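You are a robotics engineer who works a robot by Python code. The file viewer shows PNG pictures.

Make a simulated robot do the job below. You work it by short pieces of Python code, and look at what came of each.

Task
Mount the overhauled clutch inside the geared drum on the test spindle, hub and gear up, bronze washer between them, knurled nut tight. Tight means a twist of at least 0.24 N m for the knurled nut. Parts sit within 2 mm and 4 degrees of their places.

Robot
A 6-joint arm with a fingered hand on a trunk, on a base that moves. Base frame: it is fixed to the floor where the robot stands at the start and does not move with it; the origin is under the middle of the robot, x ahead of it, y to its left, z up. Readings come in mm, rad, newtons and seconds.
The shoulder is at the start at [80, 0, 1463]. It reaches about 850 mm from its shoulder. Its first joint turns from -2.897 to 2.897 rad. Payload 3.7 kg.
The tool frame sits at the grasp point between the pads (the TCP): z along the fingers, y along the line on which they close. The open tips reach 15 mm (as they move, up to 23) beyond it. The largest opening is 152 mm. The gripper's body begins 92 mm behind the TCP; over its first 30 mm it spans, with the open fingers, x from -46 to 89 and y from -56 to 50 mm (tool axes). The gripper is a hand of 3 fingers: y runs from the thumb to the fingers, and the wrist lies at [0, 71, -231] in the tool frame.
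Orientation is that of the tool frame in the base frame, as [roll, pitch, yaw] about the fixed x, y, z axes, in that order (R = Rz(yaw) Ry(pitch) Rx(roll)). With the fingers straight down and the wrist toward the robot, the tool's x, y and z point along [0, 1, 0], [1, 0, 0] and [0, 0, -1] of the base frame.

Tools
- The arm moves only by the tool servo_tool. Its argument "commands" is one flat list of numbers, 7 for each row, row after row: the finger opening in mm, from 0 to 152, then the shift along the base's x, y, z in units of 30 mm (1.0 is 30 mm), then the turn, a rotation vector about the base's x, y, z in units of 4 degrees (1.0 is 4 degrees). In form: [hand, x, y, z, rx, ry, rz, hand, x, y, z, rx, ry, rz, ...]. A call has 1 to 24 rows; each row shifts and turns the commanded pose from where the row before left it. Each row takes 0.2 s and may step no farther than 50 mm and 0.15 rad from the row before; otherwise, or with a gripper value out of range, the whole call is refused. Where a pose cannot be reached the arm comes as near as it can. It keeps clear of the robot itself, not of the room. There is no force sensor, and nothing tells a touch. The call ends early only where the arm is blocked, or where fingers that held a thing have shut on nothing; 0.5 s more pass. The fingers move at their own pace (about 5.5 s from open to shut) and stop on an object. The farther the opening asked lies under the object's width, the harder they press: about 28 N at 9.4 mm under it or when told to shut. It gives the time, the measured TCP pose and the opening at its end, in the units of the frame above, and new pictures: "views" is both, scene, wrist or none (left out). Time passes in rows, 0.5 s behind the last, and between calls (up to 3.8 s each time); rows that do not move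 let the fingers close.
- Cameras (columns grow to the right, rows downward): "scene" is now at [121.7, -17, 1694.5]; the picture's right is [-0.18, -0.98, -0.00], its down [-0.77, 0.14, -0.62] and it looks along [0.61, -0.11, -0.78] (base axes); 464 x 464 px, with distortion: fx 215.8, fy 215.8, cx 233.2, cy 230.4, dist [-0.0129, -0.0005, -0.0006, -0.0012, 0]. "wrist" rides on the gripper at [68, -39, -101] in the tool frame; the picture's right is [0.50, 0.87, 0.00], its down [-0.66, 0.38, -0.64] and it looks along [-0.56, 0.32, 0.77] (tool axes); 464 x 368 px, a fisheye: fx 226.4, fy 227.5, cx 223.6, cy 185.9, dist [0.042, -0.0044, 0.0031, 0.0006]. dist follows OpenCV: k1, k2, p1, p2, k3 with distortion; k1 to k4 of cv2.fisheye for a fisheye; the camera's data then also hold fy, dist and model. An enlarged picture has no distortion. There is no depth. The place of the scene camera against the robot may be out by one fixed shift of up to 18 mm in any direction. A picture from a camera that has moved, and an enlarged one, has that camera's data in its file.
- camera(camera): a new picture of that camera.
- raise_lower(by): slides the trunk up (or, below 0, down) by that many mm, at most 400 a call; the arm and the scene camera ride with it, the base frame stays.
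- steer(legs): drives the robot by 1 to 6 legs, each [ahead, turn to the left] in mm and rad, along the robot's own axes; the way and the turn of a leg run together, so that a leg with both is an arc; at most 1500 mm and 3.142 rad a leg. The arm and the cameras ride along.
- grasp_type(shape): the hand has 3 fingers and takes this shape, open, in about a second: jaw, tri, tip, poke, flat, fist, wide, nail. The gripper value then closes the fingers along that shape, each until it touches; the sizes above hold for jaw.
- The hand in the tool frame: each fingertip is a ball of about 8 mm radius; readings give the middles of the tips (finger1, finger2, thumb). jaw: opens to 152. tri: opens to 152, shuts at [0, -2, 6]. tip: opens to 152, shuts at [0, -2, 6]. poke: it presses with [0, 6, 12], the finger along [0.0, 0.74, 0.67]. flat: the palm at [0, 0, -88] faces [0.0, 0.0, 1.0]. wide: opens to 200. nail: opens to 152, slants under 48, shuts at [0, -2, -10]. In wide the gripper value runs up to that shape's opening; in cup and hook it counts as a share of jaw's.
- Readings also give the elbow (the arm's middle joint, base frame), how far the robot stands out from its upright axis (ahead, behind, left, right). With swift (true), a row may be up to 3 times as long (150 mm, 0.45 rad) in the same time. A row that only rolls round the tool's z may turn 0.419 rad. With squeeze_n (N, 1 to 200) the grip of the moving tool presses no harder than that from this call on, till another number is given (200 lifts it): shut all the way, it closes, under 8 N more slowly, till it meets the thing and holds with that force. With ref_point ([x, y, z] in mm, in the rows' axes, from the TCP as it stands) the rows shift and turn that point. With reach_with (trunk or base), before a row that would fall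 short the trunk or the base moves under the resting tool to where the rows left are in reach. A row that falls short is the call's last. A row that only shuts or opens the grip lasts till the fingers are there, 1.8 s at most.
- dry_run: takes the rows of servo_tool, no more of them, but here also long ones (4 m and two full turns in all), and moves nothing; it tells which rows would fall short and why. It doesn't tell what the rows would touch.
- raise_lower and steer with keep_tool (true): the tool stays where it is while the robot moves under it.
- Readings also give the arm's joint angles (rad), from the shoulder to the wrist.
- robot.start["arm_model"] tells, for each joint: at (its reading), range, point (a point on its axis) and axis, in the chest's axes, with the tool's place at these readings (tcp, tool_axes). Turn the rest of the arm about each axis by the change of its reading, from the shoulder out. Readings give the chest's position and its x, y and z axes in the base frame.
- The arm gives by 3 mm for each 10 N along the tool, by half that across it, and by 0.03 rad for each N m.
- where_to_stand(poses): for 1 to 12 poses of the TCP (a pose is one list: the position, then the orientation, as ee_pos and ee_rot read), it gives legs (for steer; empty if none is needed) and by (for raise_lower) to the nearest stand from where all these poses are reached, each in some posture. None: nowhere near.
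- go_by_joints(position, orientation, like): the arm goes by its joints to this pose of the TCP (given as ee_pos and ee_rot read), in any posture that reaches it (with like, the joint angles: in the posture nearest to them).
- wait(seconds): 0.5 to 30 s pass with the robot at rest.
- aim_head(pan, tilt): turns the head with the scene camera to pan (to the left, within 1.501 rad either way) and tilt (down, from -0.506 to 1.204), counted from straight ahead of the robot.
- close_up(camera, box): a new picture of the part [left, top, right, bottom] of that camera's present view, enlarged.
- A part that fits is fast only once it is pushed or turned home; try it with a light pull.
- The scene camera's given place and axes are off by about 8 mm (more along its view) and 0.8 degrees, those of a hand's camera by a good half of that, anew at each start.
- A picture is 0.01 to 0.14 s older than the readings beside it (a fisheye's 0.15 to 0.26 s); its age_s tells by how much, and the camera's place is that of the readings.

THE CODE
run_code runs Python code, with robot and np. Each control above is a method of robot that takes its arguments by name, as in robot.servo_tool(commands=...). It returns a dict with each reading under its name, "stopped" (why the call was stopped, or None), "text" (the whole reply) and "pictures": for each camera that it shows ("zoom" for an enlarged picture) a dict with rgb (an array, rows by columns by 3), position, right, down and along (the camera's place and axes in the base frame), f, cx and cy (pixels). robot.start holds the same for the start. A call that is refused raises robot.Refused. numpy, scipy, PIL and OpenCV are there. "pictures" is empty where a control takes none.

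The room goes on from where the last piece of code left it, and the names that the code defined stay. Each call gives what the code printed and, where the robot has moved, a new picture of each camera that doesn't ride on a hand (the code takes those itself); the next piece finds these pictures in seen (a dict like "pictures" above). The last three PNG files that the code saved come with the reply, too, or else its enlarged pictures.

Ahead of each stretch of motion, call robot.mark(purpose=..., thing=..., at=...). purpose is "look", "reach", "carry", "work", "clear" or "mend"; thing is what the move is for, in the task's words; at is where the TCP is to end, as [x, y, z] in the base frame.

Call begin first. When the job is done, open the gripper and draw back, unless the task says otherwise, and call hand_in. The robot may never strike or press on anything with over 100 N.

Request:
begin()

```text
The code runs in /workdir/runs/start0.
clock: 0.0
ee_pos: [389.6, -455.0, 1112.8]
ee_rot: [-3.141, 0.001, 1.57]
finger_gap: 151.9
shape: jaw
fingertips: [[73.6, 42.3, 5.7], [-73.5, 41.9, 5.2], [0.3, -84.5, 5.5]]
joint angles: [0.873, 1.208, 0.0, 0.379, -0.576, -2.011, -1.009]
elbow: [294.5, -256.7, 1373.4]
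trunk travel left (down, up): [-823.0, 17.0]
robot x, y, heading: [2.8, -1.9, -0.004]
stands out: [523.0, 268.0, 304.0, 540.0]
chest position: [-0.2, 0.0, 1462.5]
chest axes: [[1.0, 0.0, 0.0], [0.0, 1.0, 0.0002], [0.0, -0.0002, 1.0]]
head pan, tilt: [-0.18, 0.901]
at 0 s; pictures: scene
```

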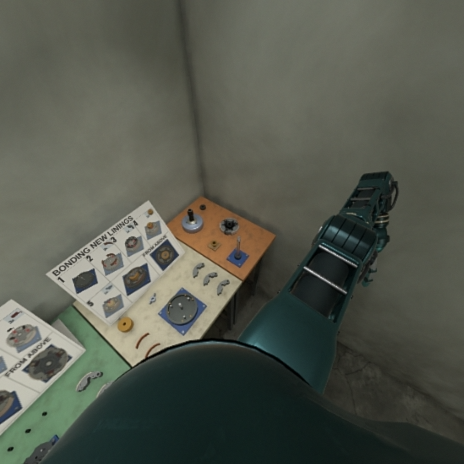

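```python
print(robot.start.keys())
print(robot.start['text'])
print(robot.start['arm_model'])
from PIL import Image
def save(p,name):
    Image.fromarray(np.asarray(p['rgb']).astype(np.uint8)).save(name)
r=robot.close_up(camera='scene',box=[160,180,290,310])
print(r['text']); 
z=r['pictures']['zoom']; print({k:v for k,v in z.items() if k!='rgb'}, z['rgb'].shape)
save(z,'a.png')
r=robot.close_up(camera='scene',box=[40,190,190,340]); save(r['pictures']['zoom'],'b.png')
r=robot.close_up(camera='scene',box=[110,240,250,380]); save(r['pictures']['zoom'],'c.png')
```

```text
dict_keys(['stopped', 'text', 'clock', 'ee_pos', 'ee_rot', 'finger_gap', 'shape', 'fingertips', 'joint angles', 'elbow', 'trunk travel left (down, up)', 'robot x, y, heading', 'stands out', 'chest position', 'chest axes', 'head pan, tilt', 'pictures', 'arm_model'])
clock: 0.0
ee_pos: [389.6, -455.0, 1112.8]
ee_rot: [-3.141, 0.001, 1.57]
finger_gap: 151.9
shape: jaw
fingertips: [[73.6, 42.3, 5.7], [-73.5, 41.9, 5.2], [0.3, -84.5, 5.5]]
joint angles: [0.873, 1.208, 0.0, 0.379, -0.576, -2.011, -1.009]
elbow: [294.5, -256.7, 1373.4]
trunk travel left (down, up): [-823.0, 17.0]
robot x, y, heading: [2.8, -1.9, -0.004]
stands out: [523.0, 268.0, 304.0, 540.0]
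chest position: [-0.2, 0.0, 1462.5]
chest axes: [[1.0, 0.0, 0.0], [0.0, 1.0, 0.0002], [0.0, -0.0002, 1.0]]
head pan, tilt: [-0.18, 0.901]
{'at': [0.87301, 1.20742, 0.0, 0.37943, -0.57544, -2.0101, -1.0095], 'range': [[-2.86234, 2.86234], [-1.15192, 2.16421], [0.0, 0.0], [0.03491, 2.56563], [-2.86234, 2.86234], [-2.00713, 0.95993], [-3.00197, 3.00197]], 'point': [[80.0, 0.3, 98.3], [80.0, 0.2, 0.1], [141.5, -73.1, -36.3], [292.9, -253.8, -88.4], [347.1, -318.4, -122.1], [461.4, -454.7, -119.2], [416.4, -454.7, -172.9]], 'axis': [[0.0, -0.0002, -1.0], [-0.7663, -0.6425, 0.0001], [0.0, 0.0, 0.0], [-0.7663, -0.6425, 0.0001], [0.6424, -0.7662, 0.0162], [-0.6485, -0.5322, 0.5442], [-0.6428, -0.0001, -0.7661]], 'slides': [False, False, False, False, False, False, False], 'tcp': [390.7, -454.8, -349.8], 'tool_axes': [[0.0, 1.0, -0.0001], [1.0, 0.0, 0.0], [0.0, -0.0001, -1.0]]}
3.56 times; it has an f, cx and cy of its own
{'position': array([ 121.7,  -17. , 1694.5]), 'right': array([-1.787e-01, -9.839e-01, -2.000e-04]), 'down': array([-0.7707,  0.1401, -0.6216]), 'along': array([ 0.6116, -0.1109, -0.7834]), 'f': 767.8, 'cx': 260.9, 'cy': 179.4, 'age_s': 0.021} (464, 464, 3)
at 0 s; pictures: a.png, b.png, c.png
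```

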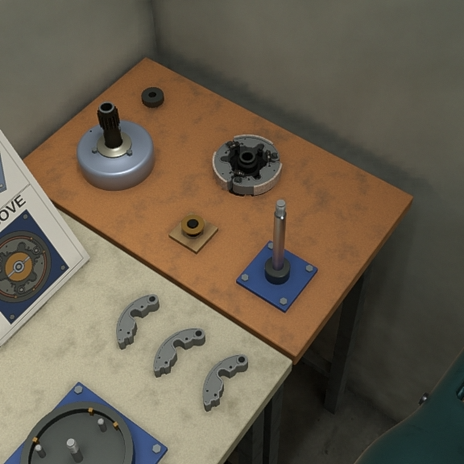

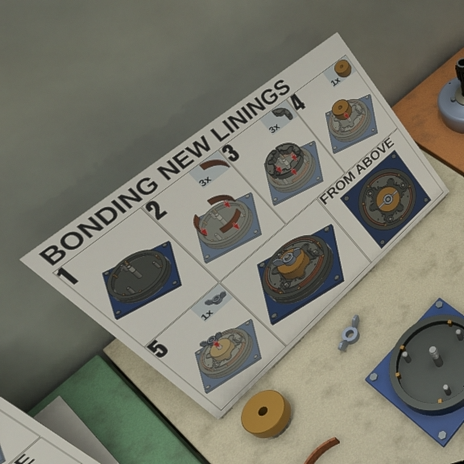

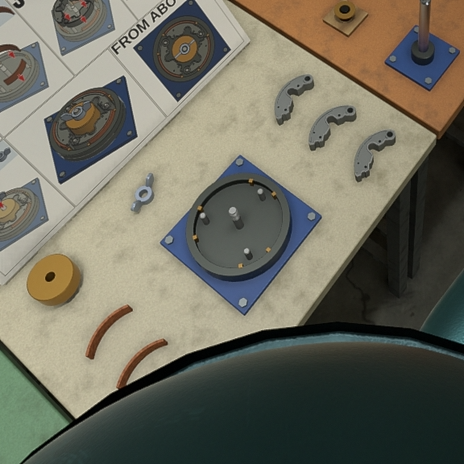

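```python
import cv2
def zoom(cam,box,name=None):
    r=robot.close_up(camera=cam,box=[float(b) for b in box]); z=r['pictures']['zoom']
    if name: save(z,name)
    return z
def big(z,name,s=2):
    im=Image.fromarray(np.asarray(z['rgb']).astype(np.uint8)); im=im.resize((int(im.width*s),int(im.height*s)),Image.BICUBIC); im.save(name)
Z0={}
Z0['a']=zoom('scene',[174,196,214,236]); big(Z0['a'],'a.png')
Z0['b']=zoom('scene',[204,211,244,251]); big(Z0['b'],'b.png')
Z0['c']=zoom('scene',[204,228,254,278]); big(Z0['c'],'c.png')
for k,z in Z0.items(): print(k,z['f'],z['cx'],z['cy'])
r=robot.camera(camera='wrist'); print(r['text']); w=r['pictures']['wrist']; print({k:v for k,v in w.items() if k!='rgb'})
```

```text
a 2501.7 686.1 399.1
b 2501.7 338.6 225.1
c 2001.4 270.4 21.9
taken
{'position': array([ 351. , -386.7, 1214.7]), 'right': array([8.664e-01, 4.993e-01, 2.000e-04]), 'down': array([ 0.3821, -0.6633,  0.6435]), 'along': array([ 0.3214, -0.5575, -0.7654]), 'f': 226.4, 'cx': 223.6, 'cy': 185.9, 'fy': 227.5, 'dist': array([ 0.042 , -0.0044,  0.0031,  0.0006]), 'model': 'fisheye', 'age_s': 0.194}
at 0 s; pictures: a.png, b.png, c.png
```

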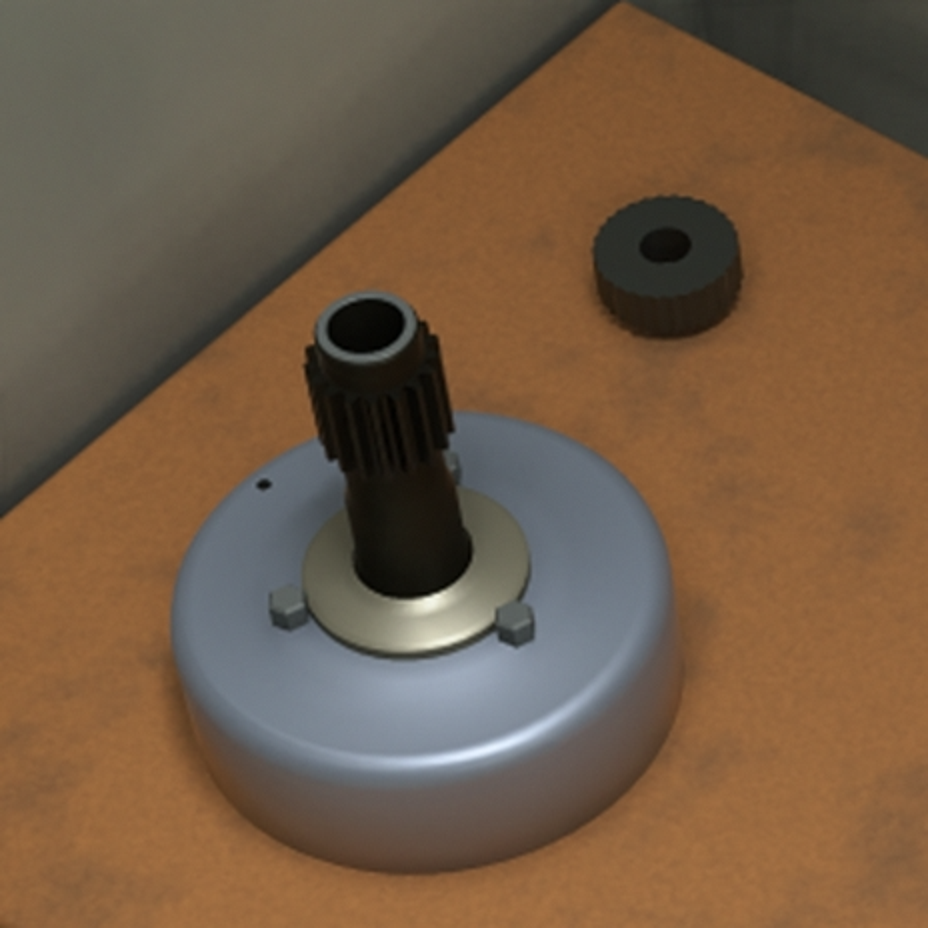

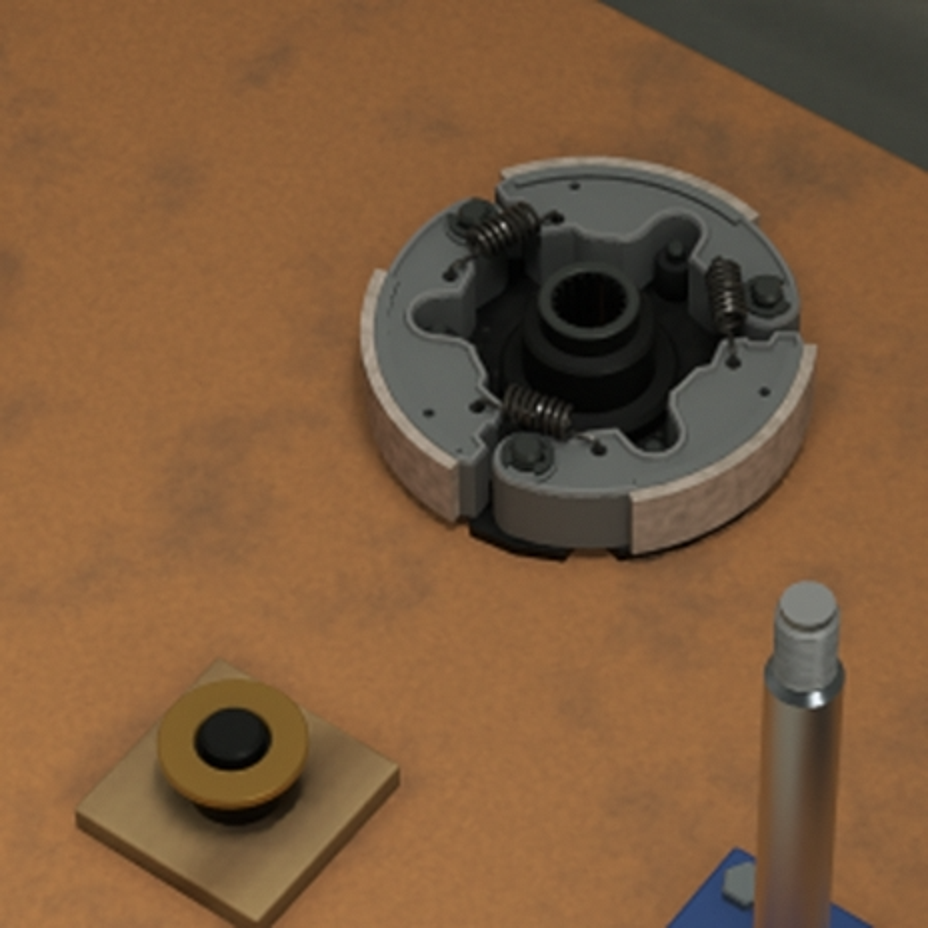

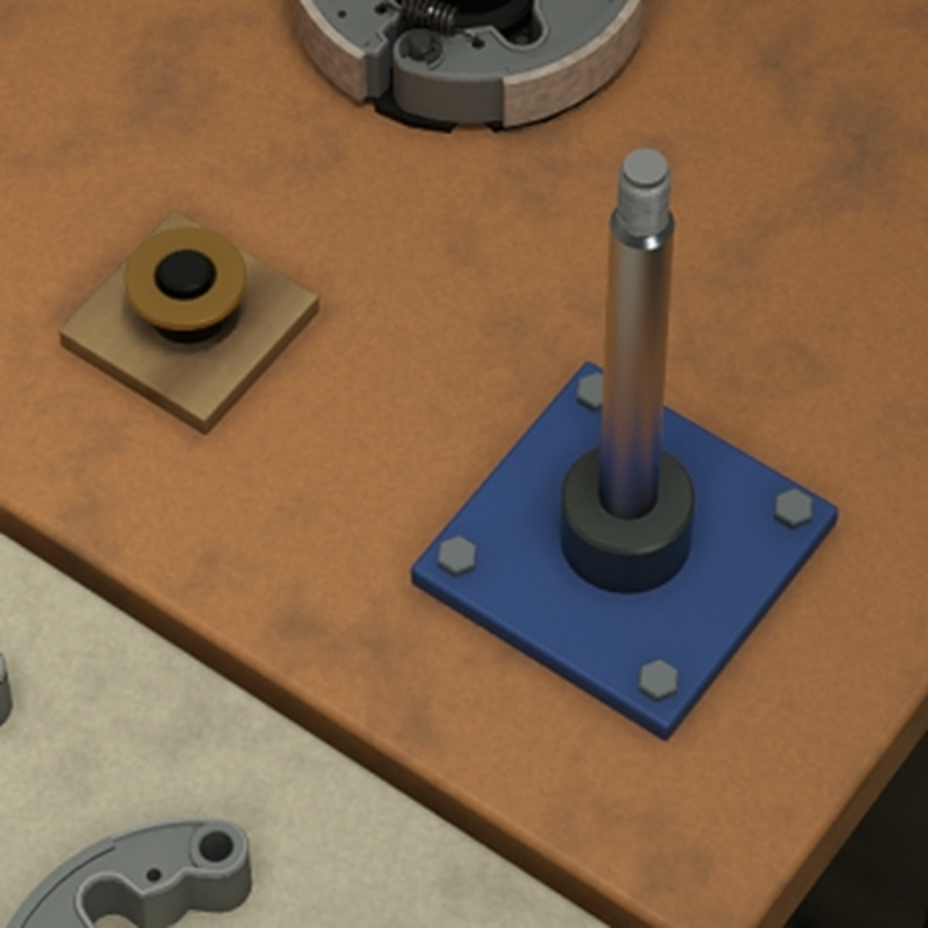

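```python
big(w,'a.png')
s0=robot.camera(camera='scene')['pictures']['scene']; big(s0,'b.png')
print({k:v for k,v in s0.items() if k!='rgb'})
z=zoom('scene',[0,280,150,430]); big(z,'c.png')
```

```text
{'position': array([ 121.7,  -17. , 1694.5]), 'right': array([-1.787e-01, -9.839e-01, -2.000e-04]), 'down': array([-0.7707,  0.1401, -0.6216]), 'along': array([ 0.6116, -0.1109, -0.7834]), 'f': 215.8, 'cx': 233.2, 'cy': 230.4, 'fy': 215.8, 'dist': array([-0.0129, -0.0005, -0.0006, -0.0012,  0.    ]), 'model': 'radial', 'age_s': 0.021}
at 0 s; pictures: a.png, b.png, c.png
```

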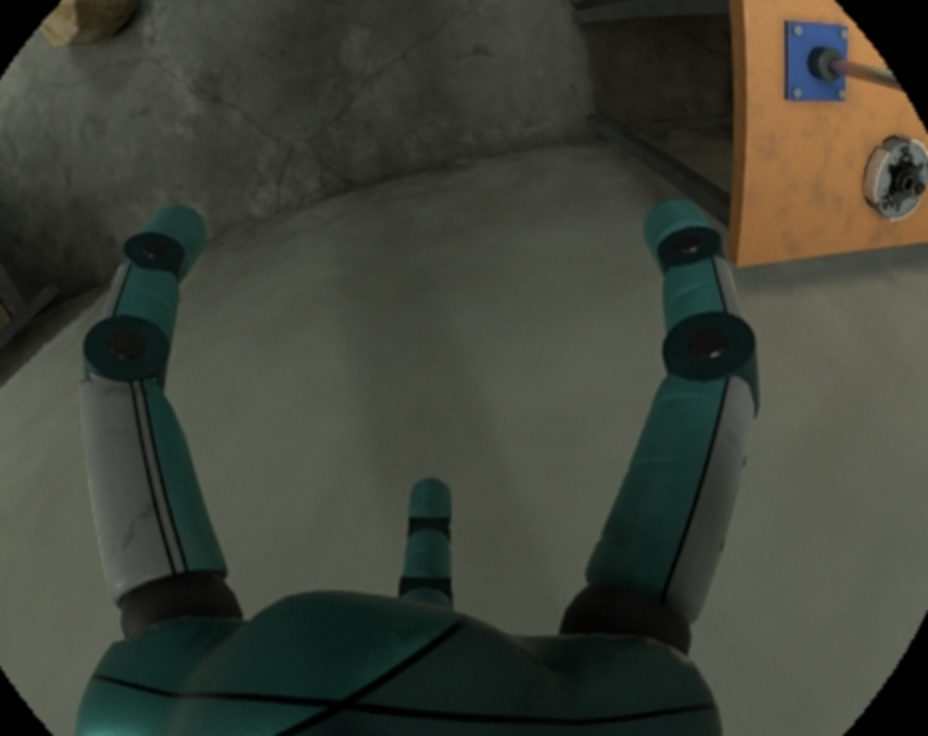

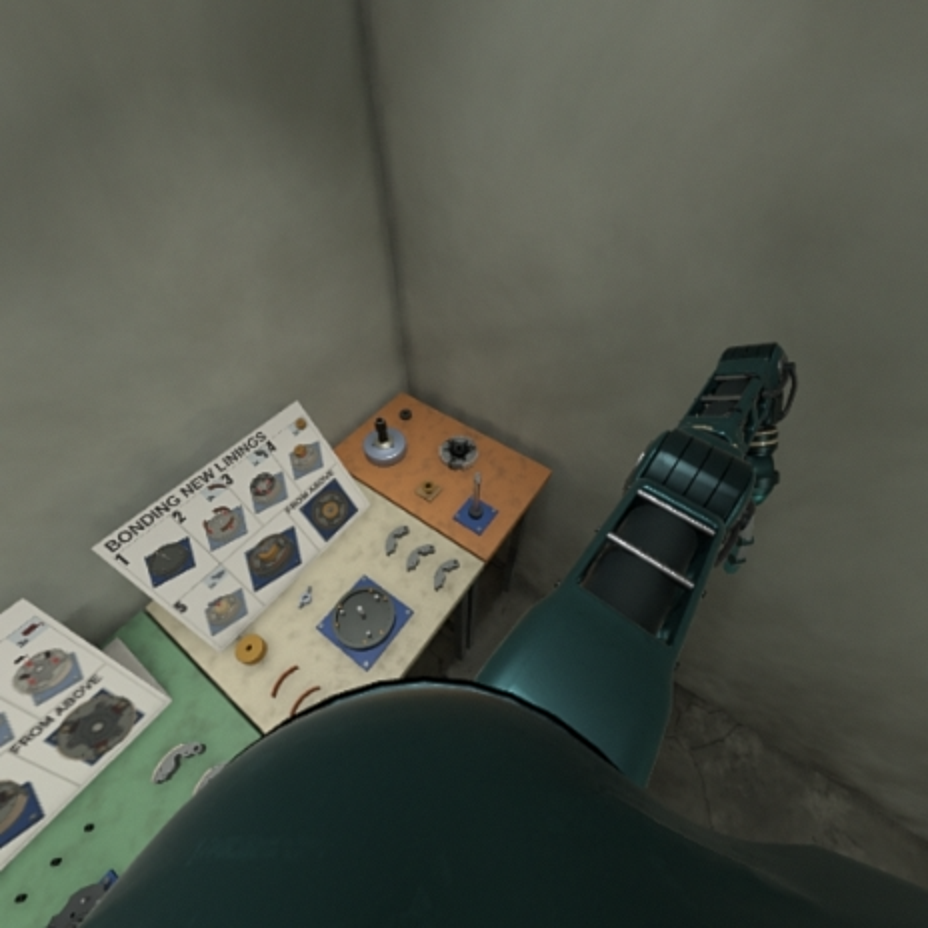

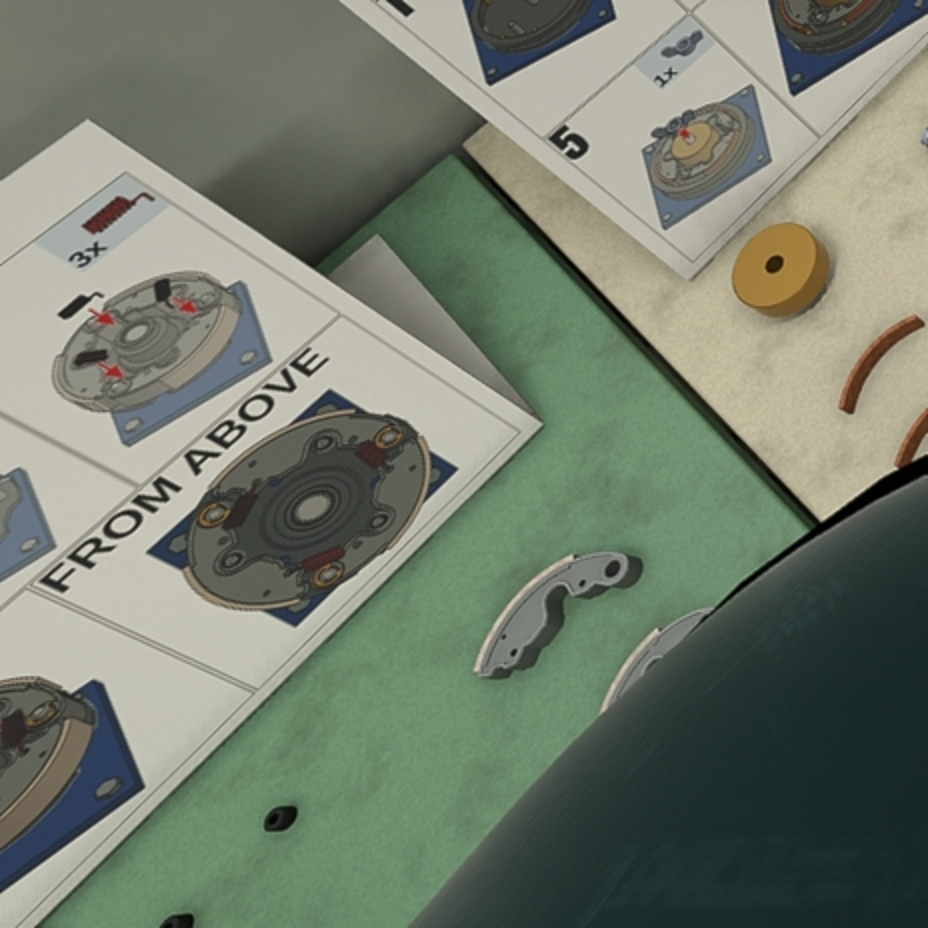

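```python
from scipy.spatial.transform import Rotation as Rot
from scipy.optimize import least_squares
def axes(p): 
    A=np.array([p['right'],p['down'],p['along']],float).T
    U,_,Vt=np.linalg.svd(A); return U@Vt
def ray(p,u,v):
    f=p['f']; fy=p.get('fy',f) or f
    K=np.array([[f,0,p['cx']],[0,fy,p['cy']],[0,0,1]],float)
    m=p.get('model')
    if m=='fisheye':
        xd=(u-p['cx'])/f; yd=(v-p['cy'])/fy; rd=np.hypot(xd,yd); k=p['dist']; th=rd
        for _ in range(30):
            th=rd/(1+k[0]*th**2+k[1]*th**4+k[2]*th**6+k[3]*th**8)
        d=np.array([np.sin(th)*xd/max(rd,1e-9),np.sin(th)*yd/max(rd,1e-9),np.cos(th)])
    elif m is not None and p.get('dist') is not None:
        q=cv2.undistortPoints(np.array([[[u,v]]],float),K,np.array(p['dist'],float))[0,0]; d=np.array([q[0],q[1],1])
    else: d=np.array([(u-p['cx'])/f,(v-p['cy'])/fy,1])
    d=axes(p)@d
    return np.array(p['position'],float), d/np.linalg.norm(d)
def proj(p,P):
    P=np.atleast_2d(np.array(P,float)); q=(P-np.array(p['position']))@axes(p)
    f=p['f']; fy=p.get('fy',f) or f; m=p.get('model')
    if m=='fisheye':
        r=np.hypot(q[:,0],q[:,1]); th=np.arctan2(r,q[:,2]); k=p['dist']
        rd=th*(1+k[0]*th**2+k[1]*th**4+k[2]*th**6+k[3]*th**8)
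        x=rd*q[:,0]/np.maximum(r,1e-9); y=rd*q[:,1]/np.maximum(r,1e-9)
    else:
        x=q[:,0]/q[:,2]; y=q[:,1]/q[:,2]
        if m is not None and p.get('dist') is not None:
            k1,k2,p1,p2,k3=p['dist']; r2=x*x+y*y; g=1+k1*r2+k2*r2**2+k3*r2**3
            x,y=x*g+2*p1*x*y+p2*(r2+2*x*x), y*g+p1*(r2+2*y*y)+2*p2*x*y
    return np.c_[f*x+p['cx'],fy*y+p['cy']]
def tri(rays):
    A=np.zeros((3,3)); b=np.zeros(3)
    for o,d in rays:
        M=np.eye(3)-np.outer(d,d); A+=M; b+=M@o
    P=np.linalg.solve(A,b)
    return P,[round(float(np.linalg.norm(np.cross(P-o,d))),1) for o,d in rays]
def onz(p,u,v,z):
    o,d=ray(p,u,v); return o+d*(z-o[2])/d[2]
def b2(u,v): return (u+0.5)/2-0.5,(v+0.5)/2-0.5
np.set_printoptions(precision=2,suppress=True,linewidth=150)
W0={}
W0['a']=zoom('wrist',[380,0,460,70]); big(W0['a'],'a.png')
W0['b']=zoom('wrist',[410,60,464,120]); big(W0['b'],'b.png')
for k,z in W0.items(): print({k:v for k,v in z.items() if k!='rgb'},z['rgb'].shape)
```

```text
{'position': array([ 351. , -386.7, 1214.7]), 'right': array([0.87, 0.5 , 0.  ]), 'down': array([ 0.38, -0.66,  0.64]), 'along': array([ 0.32, -0.56, -0.77]), 'f': 311.5, 'cx': -204.2, 'cy': 667.8, 'age_s': 0.194} (464, 464, 3)
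{'position': array([ 351. , -386.7, 1214.7]), 'right': array([0.87, 0.5 , 0.  ]), 'down': array([ 0.38, -0.66,  0.64]), 'along': array([ 0.32, -0.56, -0.77]), 'f': 262.4, 'cx': -99.0, 'cy': 562.6, 'age_s': 0.194} (464, 464, 3)
at 0 s; pictures: a.png, b.png
```

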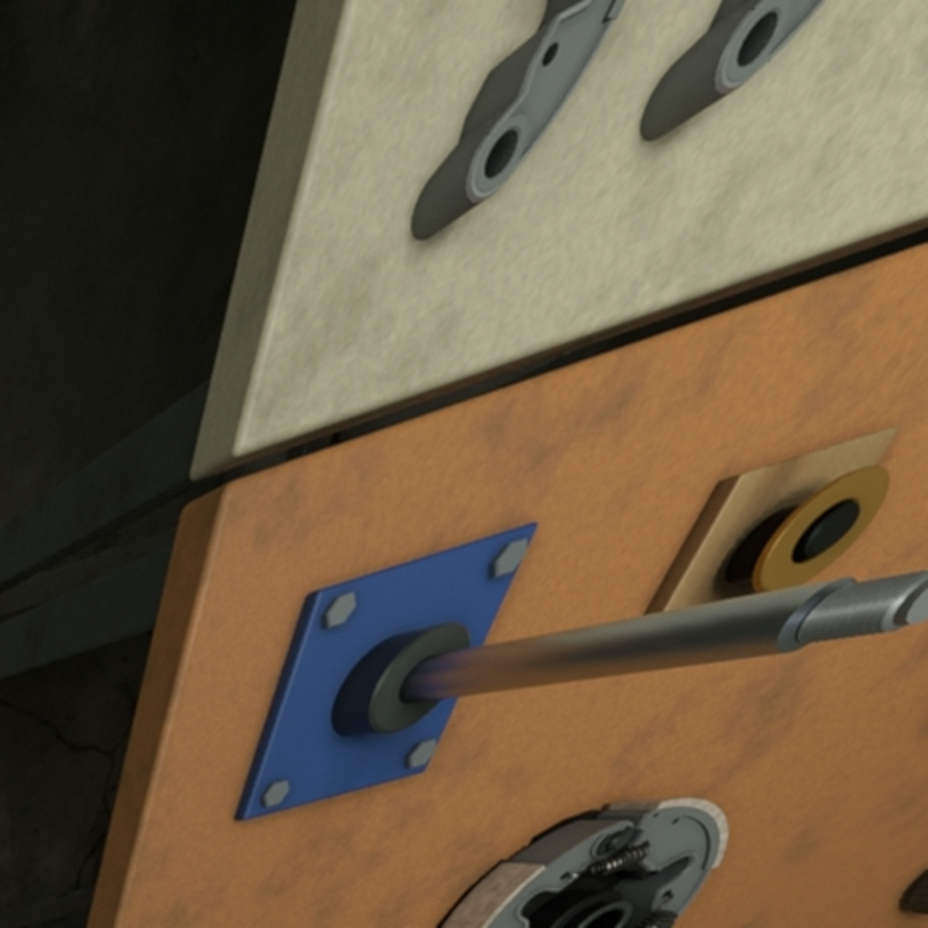

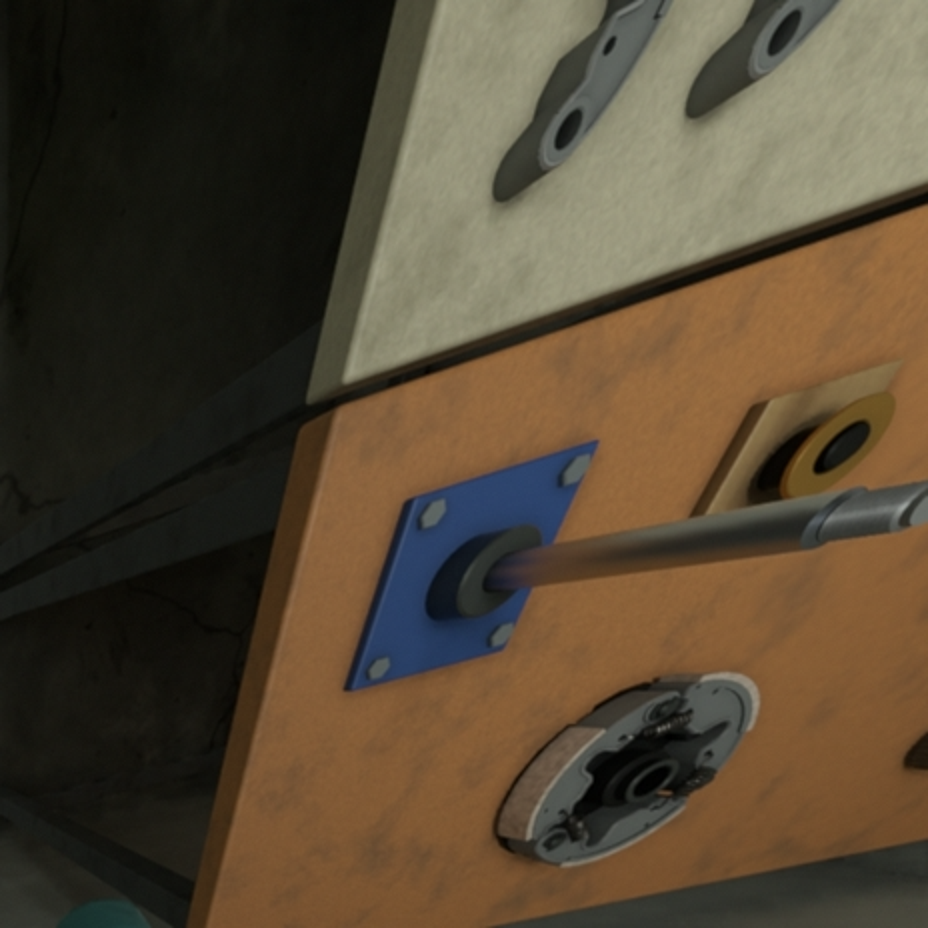

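```python
def R2(p,u,v): return ray(p,*b2(u,v))
pairs={'bolt_near':((Z0['c'],658,678),(W0['a'],342,609)),
'bolt_left':((Z0['c'],457,553),(W0['a'],512,557)),
'bolt_right':((Z0['c'],793,506),(W0['a'],277,793)),
'bolt_far':((Z0['c'],594,389),(W0['a'],422,754)),
'peg':((Z0['c'],186,271),(W0['a'],831,529)),
'sp_top':((Z0['c'],645,166),(W0['a'],924,603)),
'hub':((Z0['b'],589,297),(W0['b'],655,778))}
for k,(a,b) in pairs.items(): print(k,tri([R2(*a),R2(*b)]))
```

```text
bolt_near (array([ 630.68, -140.9 ,  760.18]), [3.8, 3.8])
bolt_left (array([678.41, -94.84, 761.51]), [2.7, 2.7])
bolt_right (array([ 681.17, -188.6 ,  753.95]), [2.7, 2.7])
bolt_far (array([ 729.09, -142.02,  755.29]), [1.6, 1.6])
peg (array([773.4 , -34.32, 779.73]), [0.6, 0.6])
sp_top (array([ 678.23, -142.86,  927.35]), [1.3, 1.3])
hub (array([ 886.27, -134.44,  781.06]), [1.3, 1.3])
at 0 s; pictures: none, as the robot has not moved
```

```python
T=750
def g(p,u,v,z): return onz(p,*b2(u,v),z)
print('nut top',g(Z0['a'],666,245,T+17))
print('drum top',g(Z0['a'],366,326,T+110),'drum body',g(Z0['a'],421,590,T+42))
for n,uv in dict(far=(405,392),right=(551,471),near=(486,561),white_near=(263,733),white_back=(146,609),sign_br=(371,503),sign_bl=(222,650)).items(): print(n,g(s0,*uv,T))
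print('floor wall',g(s0,679,686,0),g(s0,927,845,0), g(s0,520,590,0))
print('wrist floor wall',g(w,590,140,0),g(w,215,240,0),g(w,90,290,0))
# top-down mosaic
xs=np.arange(1400,-400,-2.); ys=np.arange(900,-900,-2.)
X,Y=np.meshgrid(xs,ys,indexing='ij')
P=np.c_[X.ravel(),Y.ravel(),np.full(X.size,T)]
uv=proj(s0,P).astype(np.float32)
im=cv2.remap(np.asarray(s0['rgb']).astype(np.uint8),uv[:,0].reshape(X.shape),uv[:,1].reshape(X.shape),cv2.INTER_CUBIC)
def pp(x,y): return (int((900-y)/2),int((1400-x)/2))
for x in range(-400,1401,200): cv2.line(im,pp(x,900),pp(x,-900),(255,255,255),1); cv2.putText(im,str(x),pp(x,890),0,0.4,(255,255,0))
for y in range(-800,801,200): cv2.line(im,pp(1400,y),pp(-400,y),(255,255,255),1); cv2.putText(im,str(y),pp(1370,y),0,0.4,(255,255,0))
cv2.circle(im,pp(0,0),152,(255,0,0),1)
Image.fromarray(im).save('a.png')
```

```text
nut top [1059.06   -0.7   767.  ]
drum top [951.34  68.01 860.  ] drum body [929.29  66.88 792.  ]
far [1173.19   -6.41  750.  ]
right [ 784.28 -372.01  750.  ]
near [ 555.09 -141.45  750.  ]
white_near [287.84 340.49 750.  ]
white_back [575.34 620.82 750.  ]
sign_br [767.63 118.8  750.  ]
sign_bl [456.18 440.4  750.  ]
floor wall [ 301.64 -819.4     0.  ] [ -247.04 -1352.88    -0.  ] [ 749.77 -350.01   -0.  ]
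wrist floor wall [ 788.21 -389.66    0.  ] [  -21.97 -1170.42     0.  ] [ -472.94 -1586.53     0.  ]
at 0 s; pictures: a.png
```

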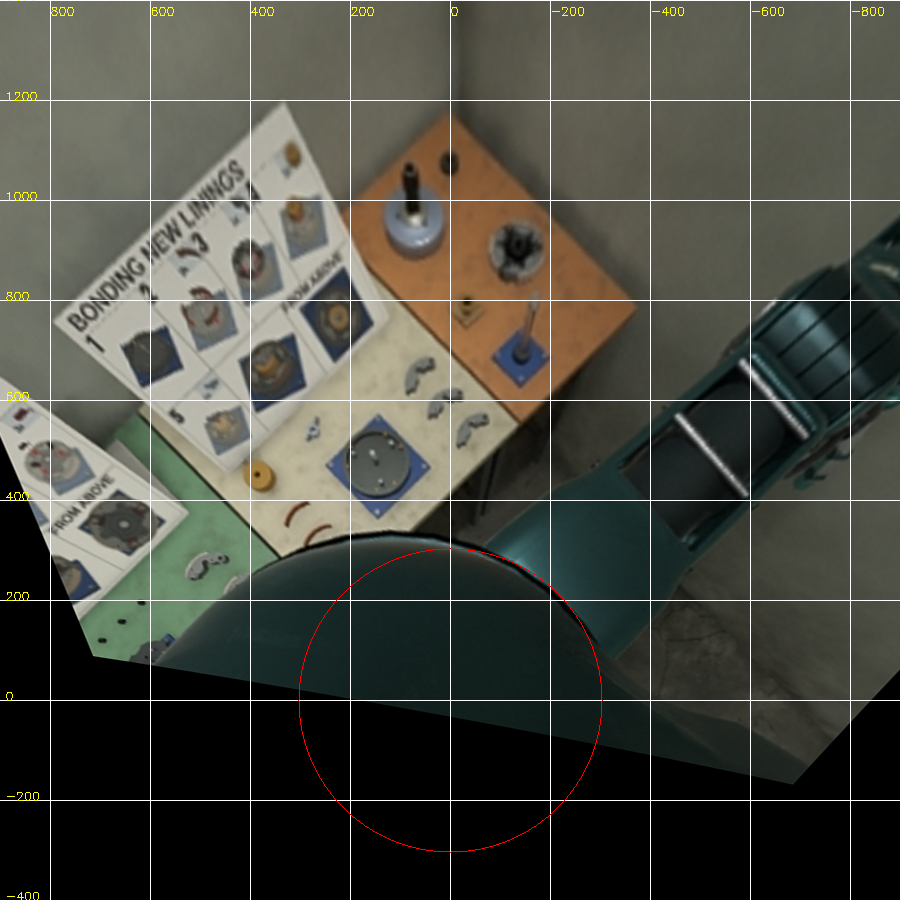

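```python
Z0['legs']=zoom('scene',[200,230,320,350]); big(Z0['legs'],'a.png')
W0['legs']=zoom('wrist',[240,0,400,140]); big(W0['legs'],'b.png')
W0['left']=zoom('wrist',[0,0,240,180]); big(W0['left'],'c.png')
def Rdown(yaw): return Rot.from_euler('xyz',[np.pi,0,yaw]).as_matrix()
def eul(R): return Rot.from_matrix(R).as_euler('xyz')
for yaw in [1.57,0,-0.8,-1.57,3.14]:
    poses=[[680,-142,950,np.pi,0,yaw],[886,-134,770,np.pi,0,yaw],[773,-34,780,np.pi,0,yaw],[929,67,850,np.pi,0,yaw],[1059,0,765,np.pi,0,yaw]]
    try: print(yaw,robot.where_to_stand(poses=poses)['text'])
    except Exception as e: print(yaw,e)
```

```text
1.57 legs: None
by: None
0 legs: None
by: None
-0.8 legs: None
by: None
-1.57 legs: None
by: None
3.14 legs: None
by: None
at 0 s; pictures: scene, a.png, b.png, c.png
```

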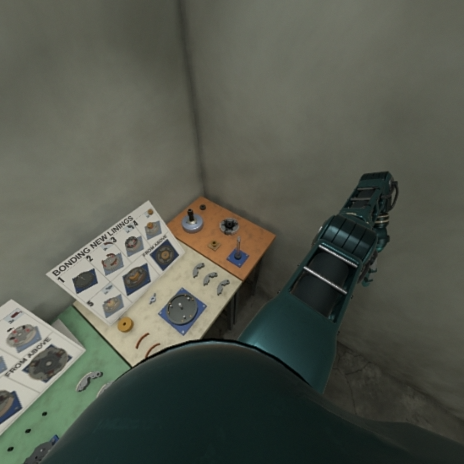

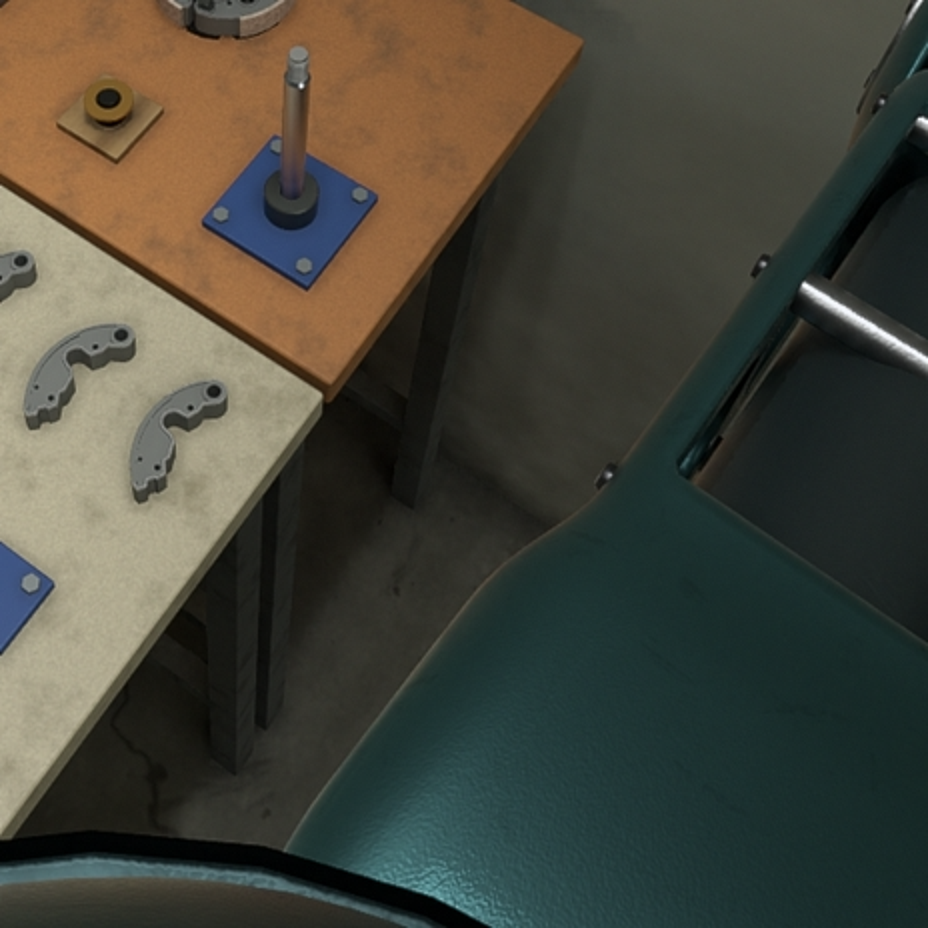

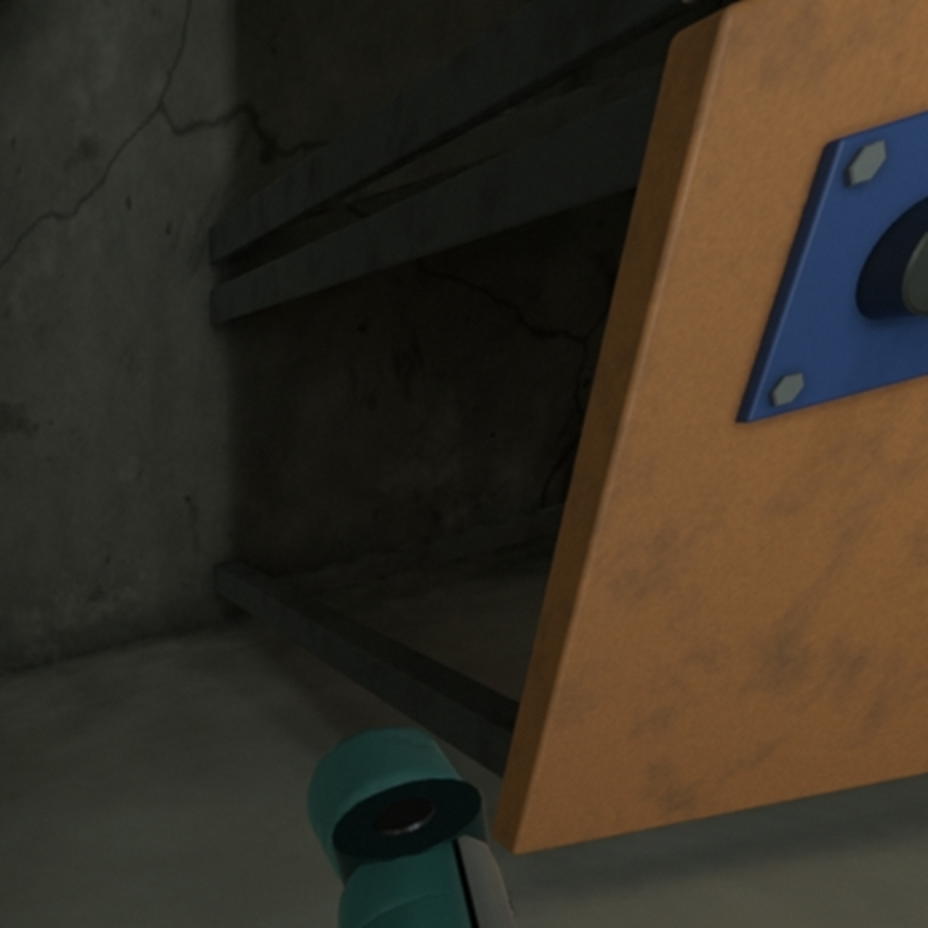

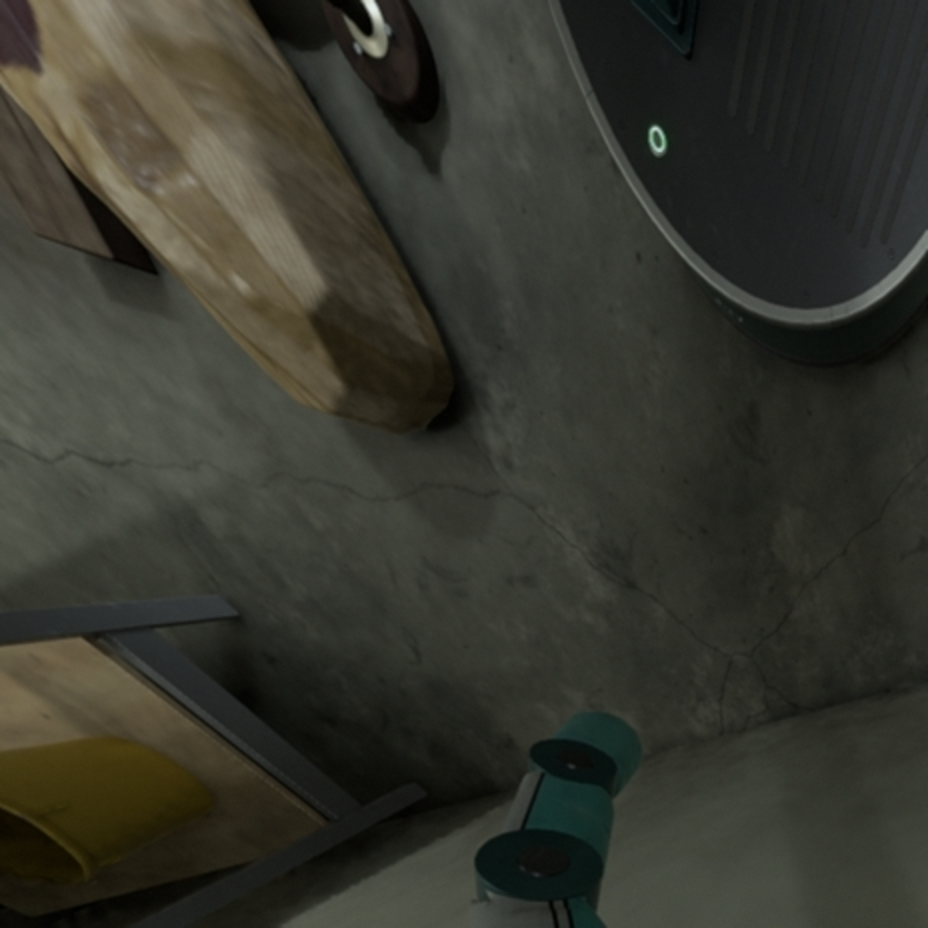

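```python
e1=np.array([np.cos(np.radians(44.3)),np.sin(np.radians(44.3)),0]); e2=np.array([e1[1],-e1[0],0])
def dr(P): return np.array([P@e1,P@e2,P[2]])
L=W0['left']
for zz in [150,200,250,300]:
    pts=np.array([g(L,u,v,zz) for u,v in [(549,0),(580,100),(630,195),(700,275),(760,315),(820,325),(880,300),(927,255)]])
    r=least_squares(lambda c:np.hypot(pts[:,0]-c[0],pts[:,1]-c[1])-c[2],[0,0,260]); print(zz,r.x,r.fun)
print('log',dr(g(L,450,400,0)),dr(g(L,430,120,0)),'shelf leg',dr(g(L,240,612,0)),dr(g(L,425,790,0)))
print('legs',dr(g(Z0['legs'],236,773,0)),dr(g(Z0['legs'],266,730,0)),dr(g(Z0['legs'],414,507,0)))
print('legs w',dr(g(W0['legs'],212,260,0)),dr(g(W0['legs'],212,322,0)),dr(g(W0['legs'],217,570,0)))
for P in [[1173,-6,750],[784,-372,750],[555,-141,750],[288,340,750],[788,-390,0],[-22,-1170,0],[302,-819,0]]: print(dr(np.array(P)))
print('edge w',dr(g(W0['legs'],722,12,750)),dr(g(W0['legs'],514,852,750)))
AM=robot.start['arm_model']
JI=[0,1,3,4,5,6]
q0=np.array(AM['at'])[JI]; QR=np.array(AM['range'])[JI]; JP=np.array(AM['point'])[JI]; JA=np.array(AM['axis'])[JI]; JA/=np.linalg.norm(JA,axis=1)[:,None]
TC=np.array(AM['tcp']); TA=np.array(AM['tool_axes']).T
def rodr(a,t):
    K=np.array([[0,-a[2],a[1]],[a[2],0,-a[0]],[-a[1],a[0],0]]); return np.eye(3)+np.sin(t)*K+(1-np.cos(t))*K@K
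def fk(q,pts=False):
    R=np.eye(3); t=np.zeros(3); out=[]
    for i in range(6):
        out.append(R@JP[i]+t)
        Ri=rodr(JA[i],q[i]-q0[i]); t=R@(JP[i]-Ri@JP[i])+t; R=R@Ri
    if pts: return R@TC+t,R@TA,np.array(out)
    return R@TC+t,R@TA
print(fk(np.zeros(6),True))
for P,yaw in [([680,-142,950],1.57),([886,-134,770],-1.57),([929,67,850],-1.57),([1059,0,765],-1.57),([1059,0,765],1.57),([773,-34,780],1.57)]:
    print(P,yaw,robot.where_to_stand(poses=[P+[np.pi,0,yaw]])['text'])
```

```text
150 [-33.49  20.57 287.45] [-4.93  3.93  4.04 -1.64 -1.58 -0.66 -0.95  1.8 ]
200 [-15.43   1.44 273.95] [-4.7   3.74  3.85 -1.57 -1.5  -0.63 -0.9   1.72]
250 [  2.62 -17.68 260.45] [-4.47  3.56  3.66 -1.49 -1.43 -0.6  -0.86  1.63]
300 [ 20.68 -36.81 246.95] [-4.24  3.37  3.47 -1.41 -1.35 -0.57 -0.82  1.55]
log [-785.47  111.57    0.  ] [-565.32 -114.92    0.  ] shelf leg [-1591.18   255.97     0.  ] [-1600.26   740.97     0.  ]
legs [326.61 417.41   0.  ] [325.66 465.77   0.  ] [326.75 737.71   0.  ]
legs w [299.82 470.6    0.  ] [298.34 521.23   0.  ] [297.6  770.15   0.  ]
[835.32 823.54 750.  ]
[301.29 813.8  750.  ]
[298.73 488.53 750.  ]
[443.58 -42.19 750.  ]
[291.58 829.47   0.  ]
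[-832.89  822.      0.  ]
[-355.86  797.07    0.  ]
edge w [286.91 483.57 750.  ] [283.51 822.85 750.  ]
(array([ 174.1 ,    0.04, -824.91]), array([[ 0.  ,  0.77,  0.64],
       [ 1.  ,  0.  , -0.  ],
       [-0.  ,  0.64, -0.77]]), array([[  80.  ,    0.3 ,   98.3 ],
       [  80.06,    0.23,    0.1 ],
       [ 115.09,    0.13, -341.14],
       [  80.02,    0.15, -424.91],
       [  80.05,    0.12, -602.82],
       [  80.07,    0.15, -672.88]]))
[680, -142, 950] 1.57 legs: None
by: None
[886, -134, 770] -1.57 legs: [[0.0, -0.785], [424.3, 0.0], [0.0, 0.785]]
by: -400.0
[929, 67, 850] -1.57 legs: None
by: None
[1059, 0, 765] -1.57 legs: None
by: None
[1059, 0, 765] 1.57 legs: None
by: None
[773, -34, 780] 1.57 legs: None
by: None
at 0 s; pictures: scene
```

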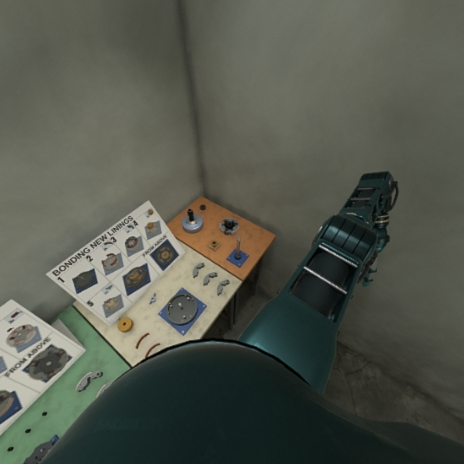

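```python
z=zoom('scene',[310,165,440,295]); big(z,'a.png')
z=zoom('wrist',[60,150,400,368]); big(z,'b.png'); print(z['f'],z['cx'],z['cy'])
Rt=Rot.from_euler('xyz',robot.start['ee_rot']).as_matrix(); pt=np.array(robot.start['ee_pos'])
print((w['position']-pt)@Rt, (Rt.T@axes(w)).T)
# heights on the spindle axis from the scene picture
def zon(p,u,v,xy):
    o,d=R2(p,u,v); t=((np.array(xy)-o[:2])@d[:2])/(d[:2]@d[:2]); return o+t*d
C=Z0['c']
b=np.array([g(C,*uv,759) for uv in [(658,678),(457,553),(793,506),(594,389)]]); print(b); c=b.mean(0); print(c)
for n,uv in dict(collar_top=(628,497),collar_bot=(626,537),shoulder=(642,222),top=(645,166)).items(): print(n,zon(C,*uv,c[:2]))
```

```text
194.5 218.2 124.6
[  68.17  -38.71 -101.95] [[ 0.5   0.87 -0.  ]
 [-0.66  0.38 -0.64]
 [-0.56  0.32  0.77]]
[[ 635.59 -141.57  759.  ]
 [ 683.01  -95.53  759.  ]
 [ 681.28 -188.35  759.  ]
 [ 728.55 -141.97  759.  ]]
[ 682.11 -141.86  759.  ]
collar_top [ 682.02 -142.26  775.66]
collar_bot [ 682.06 -142.07  755.16]
shoulder [ 681.73 -143.54  901.75]
top [ 681.67 -143.8   924.65]
at 0 s; pictures: a.png, b.png
```

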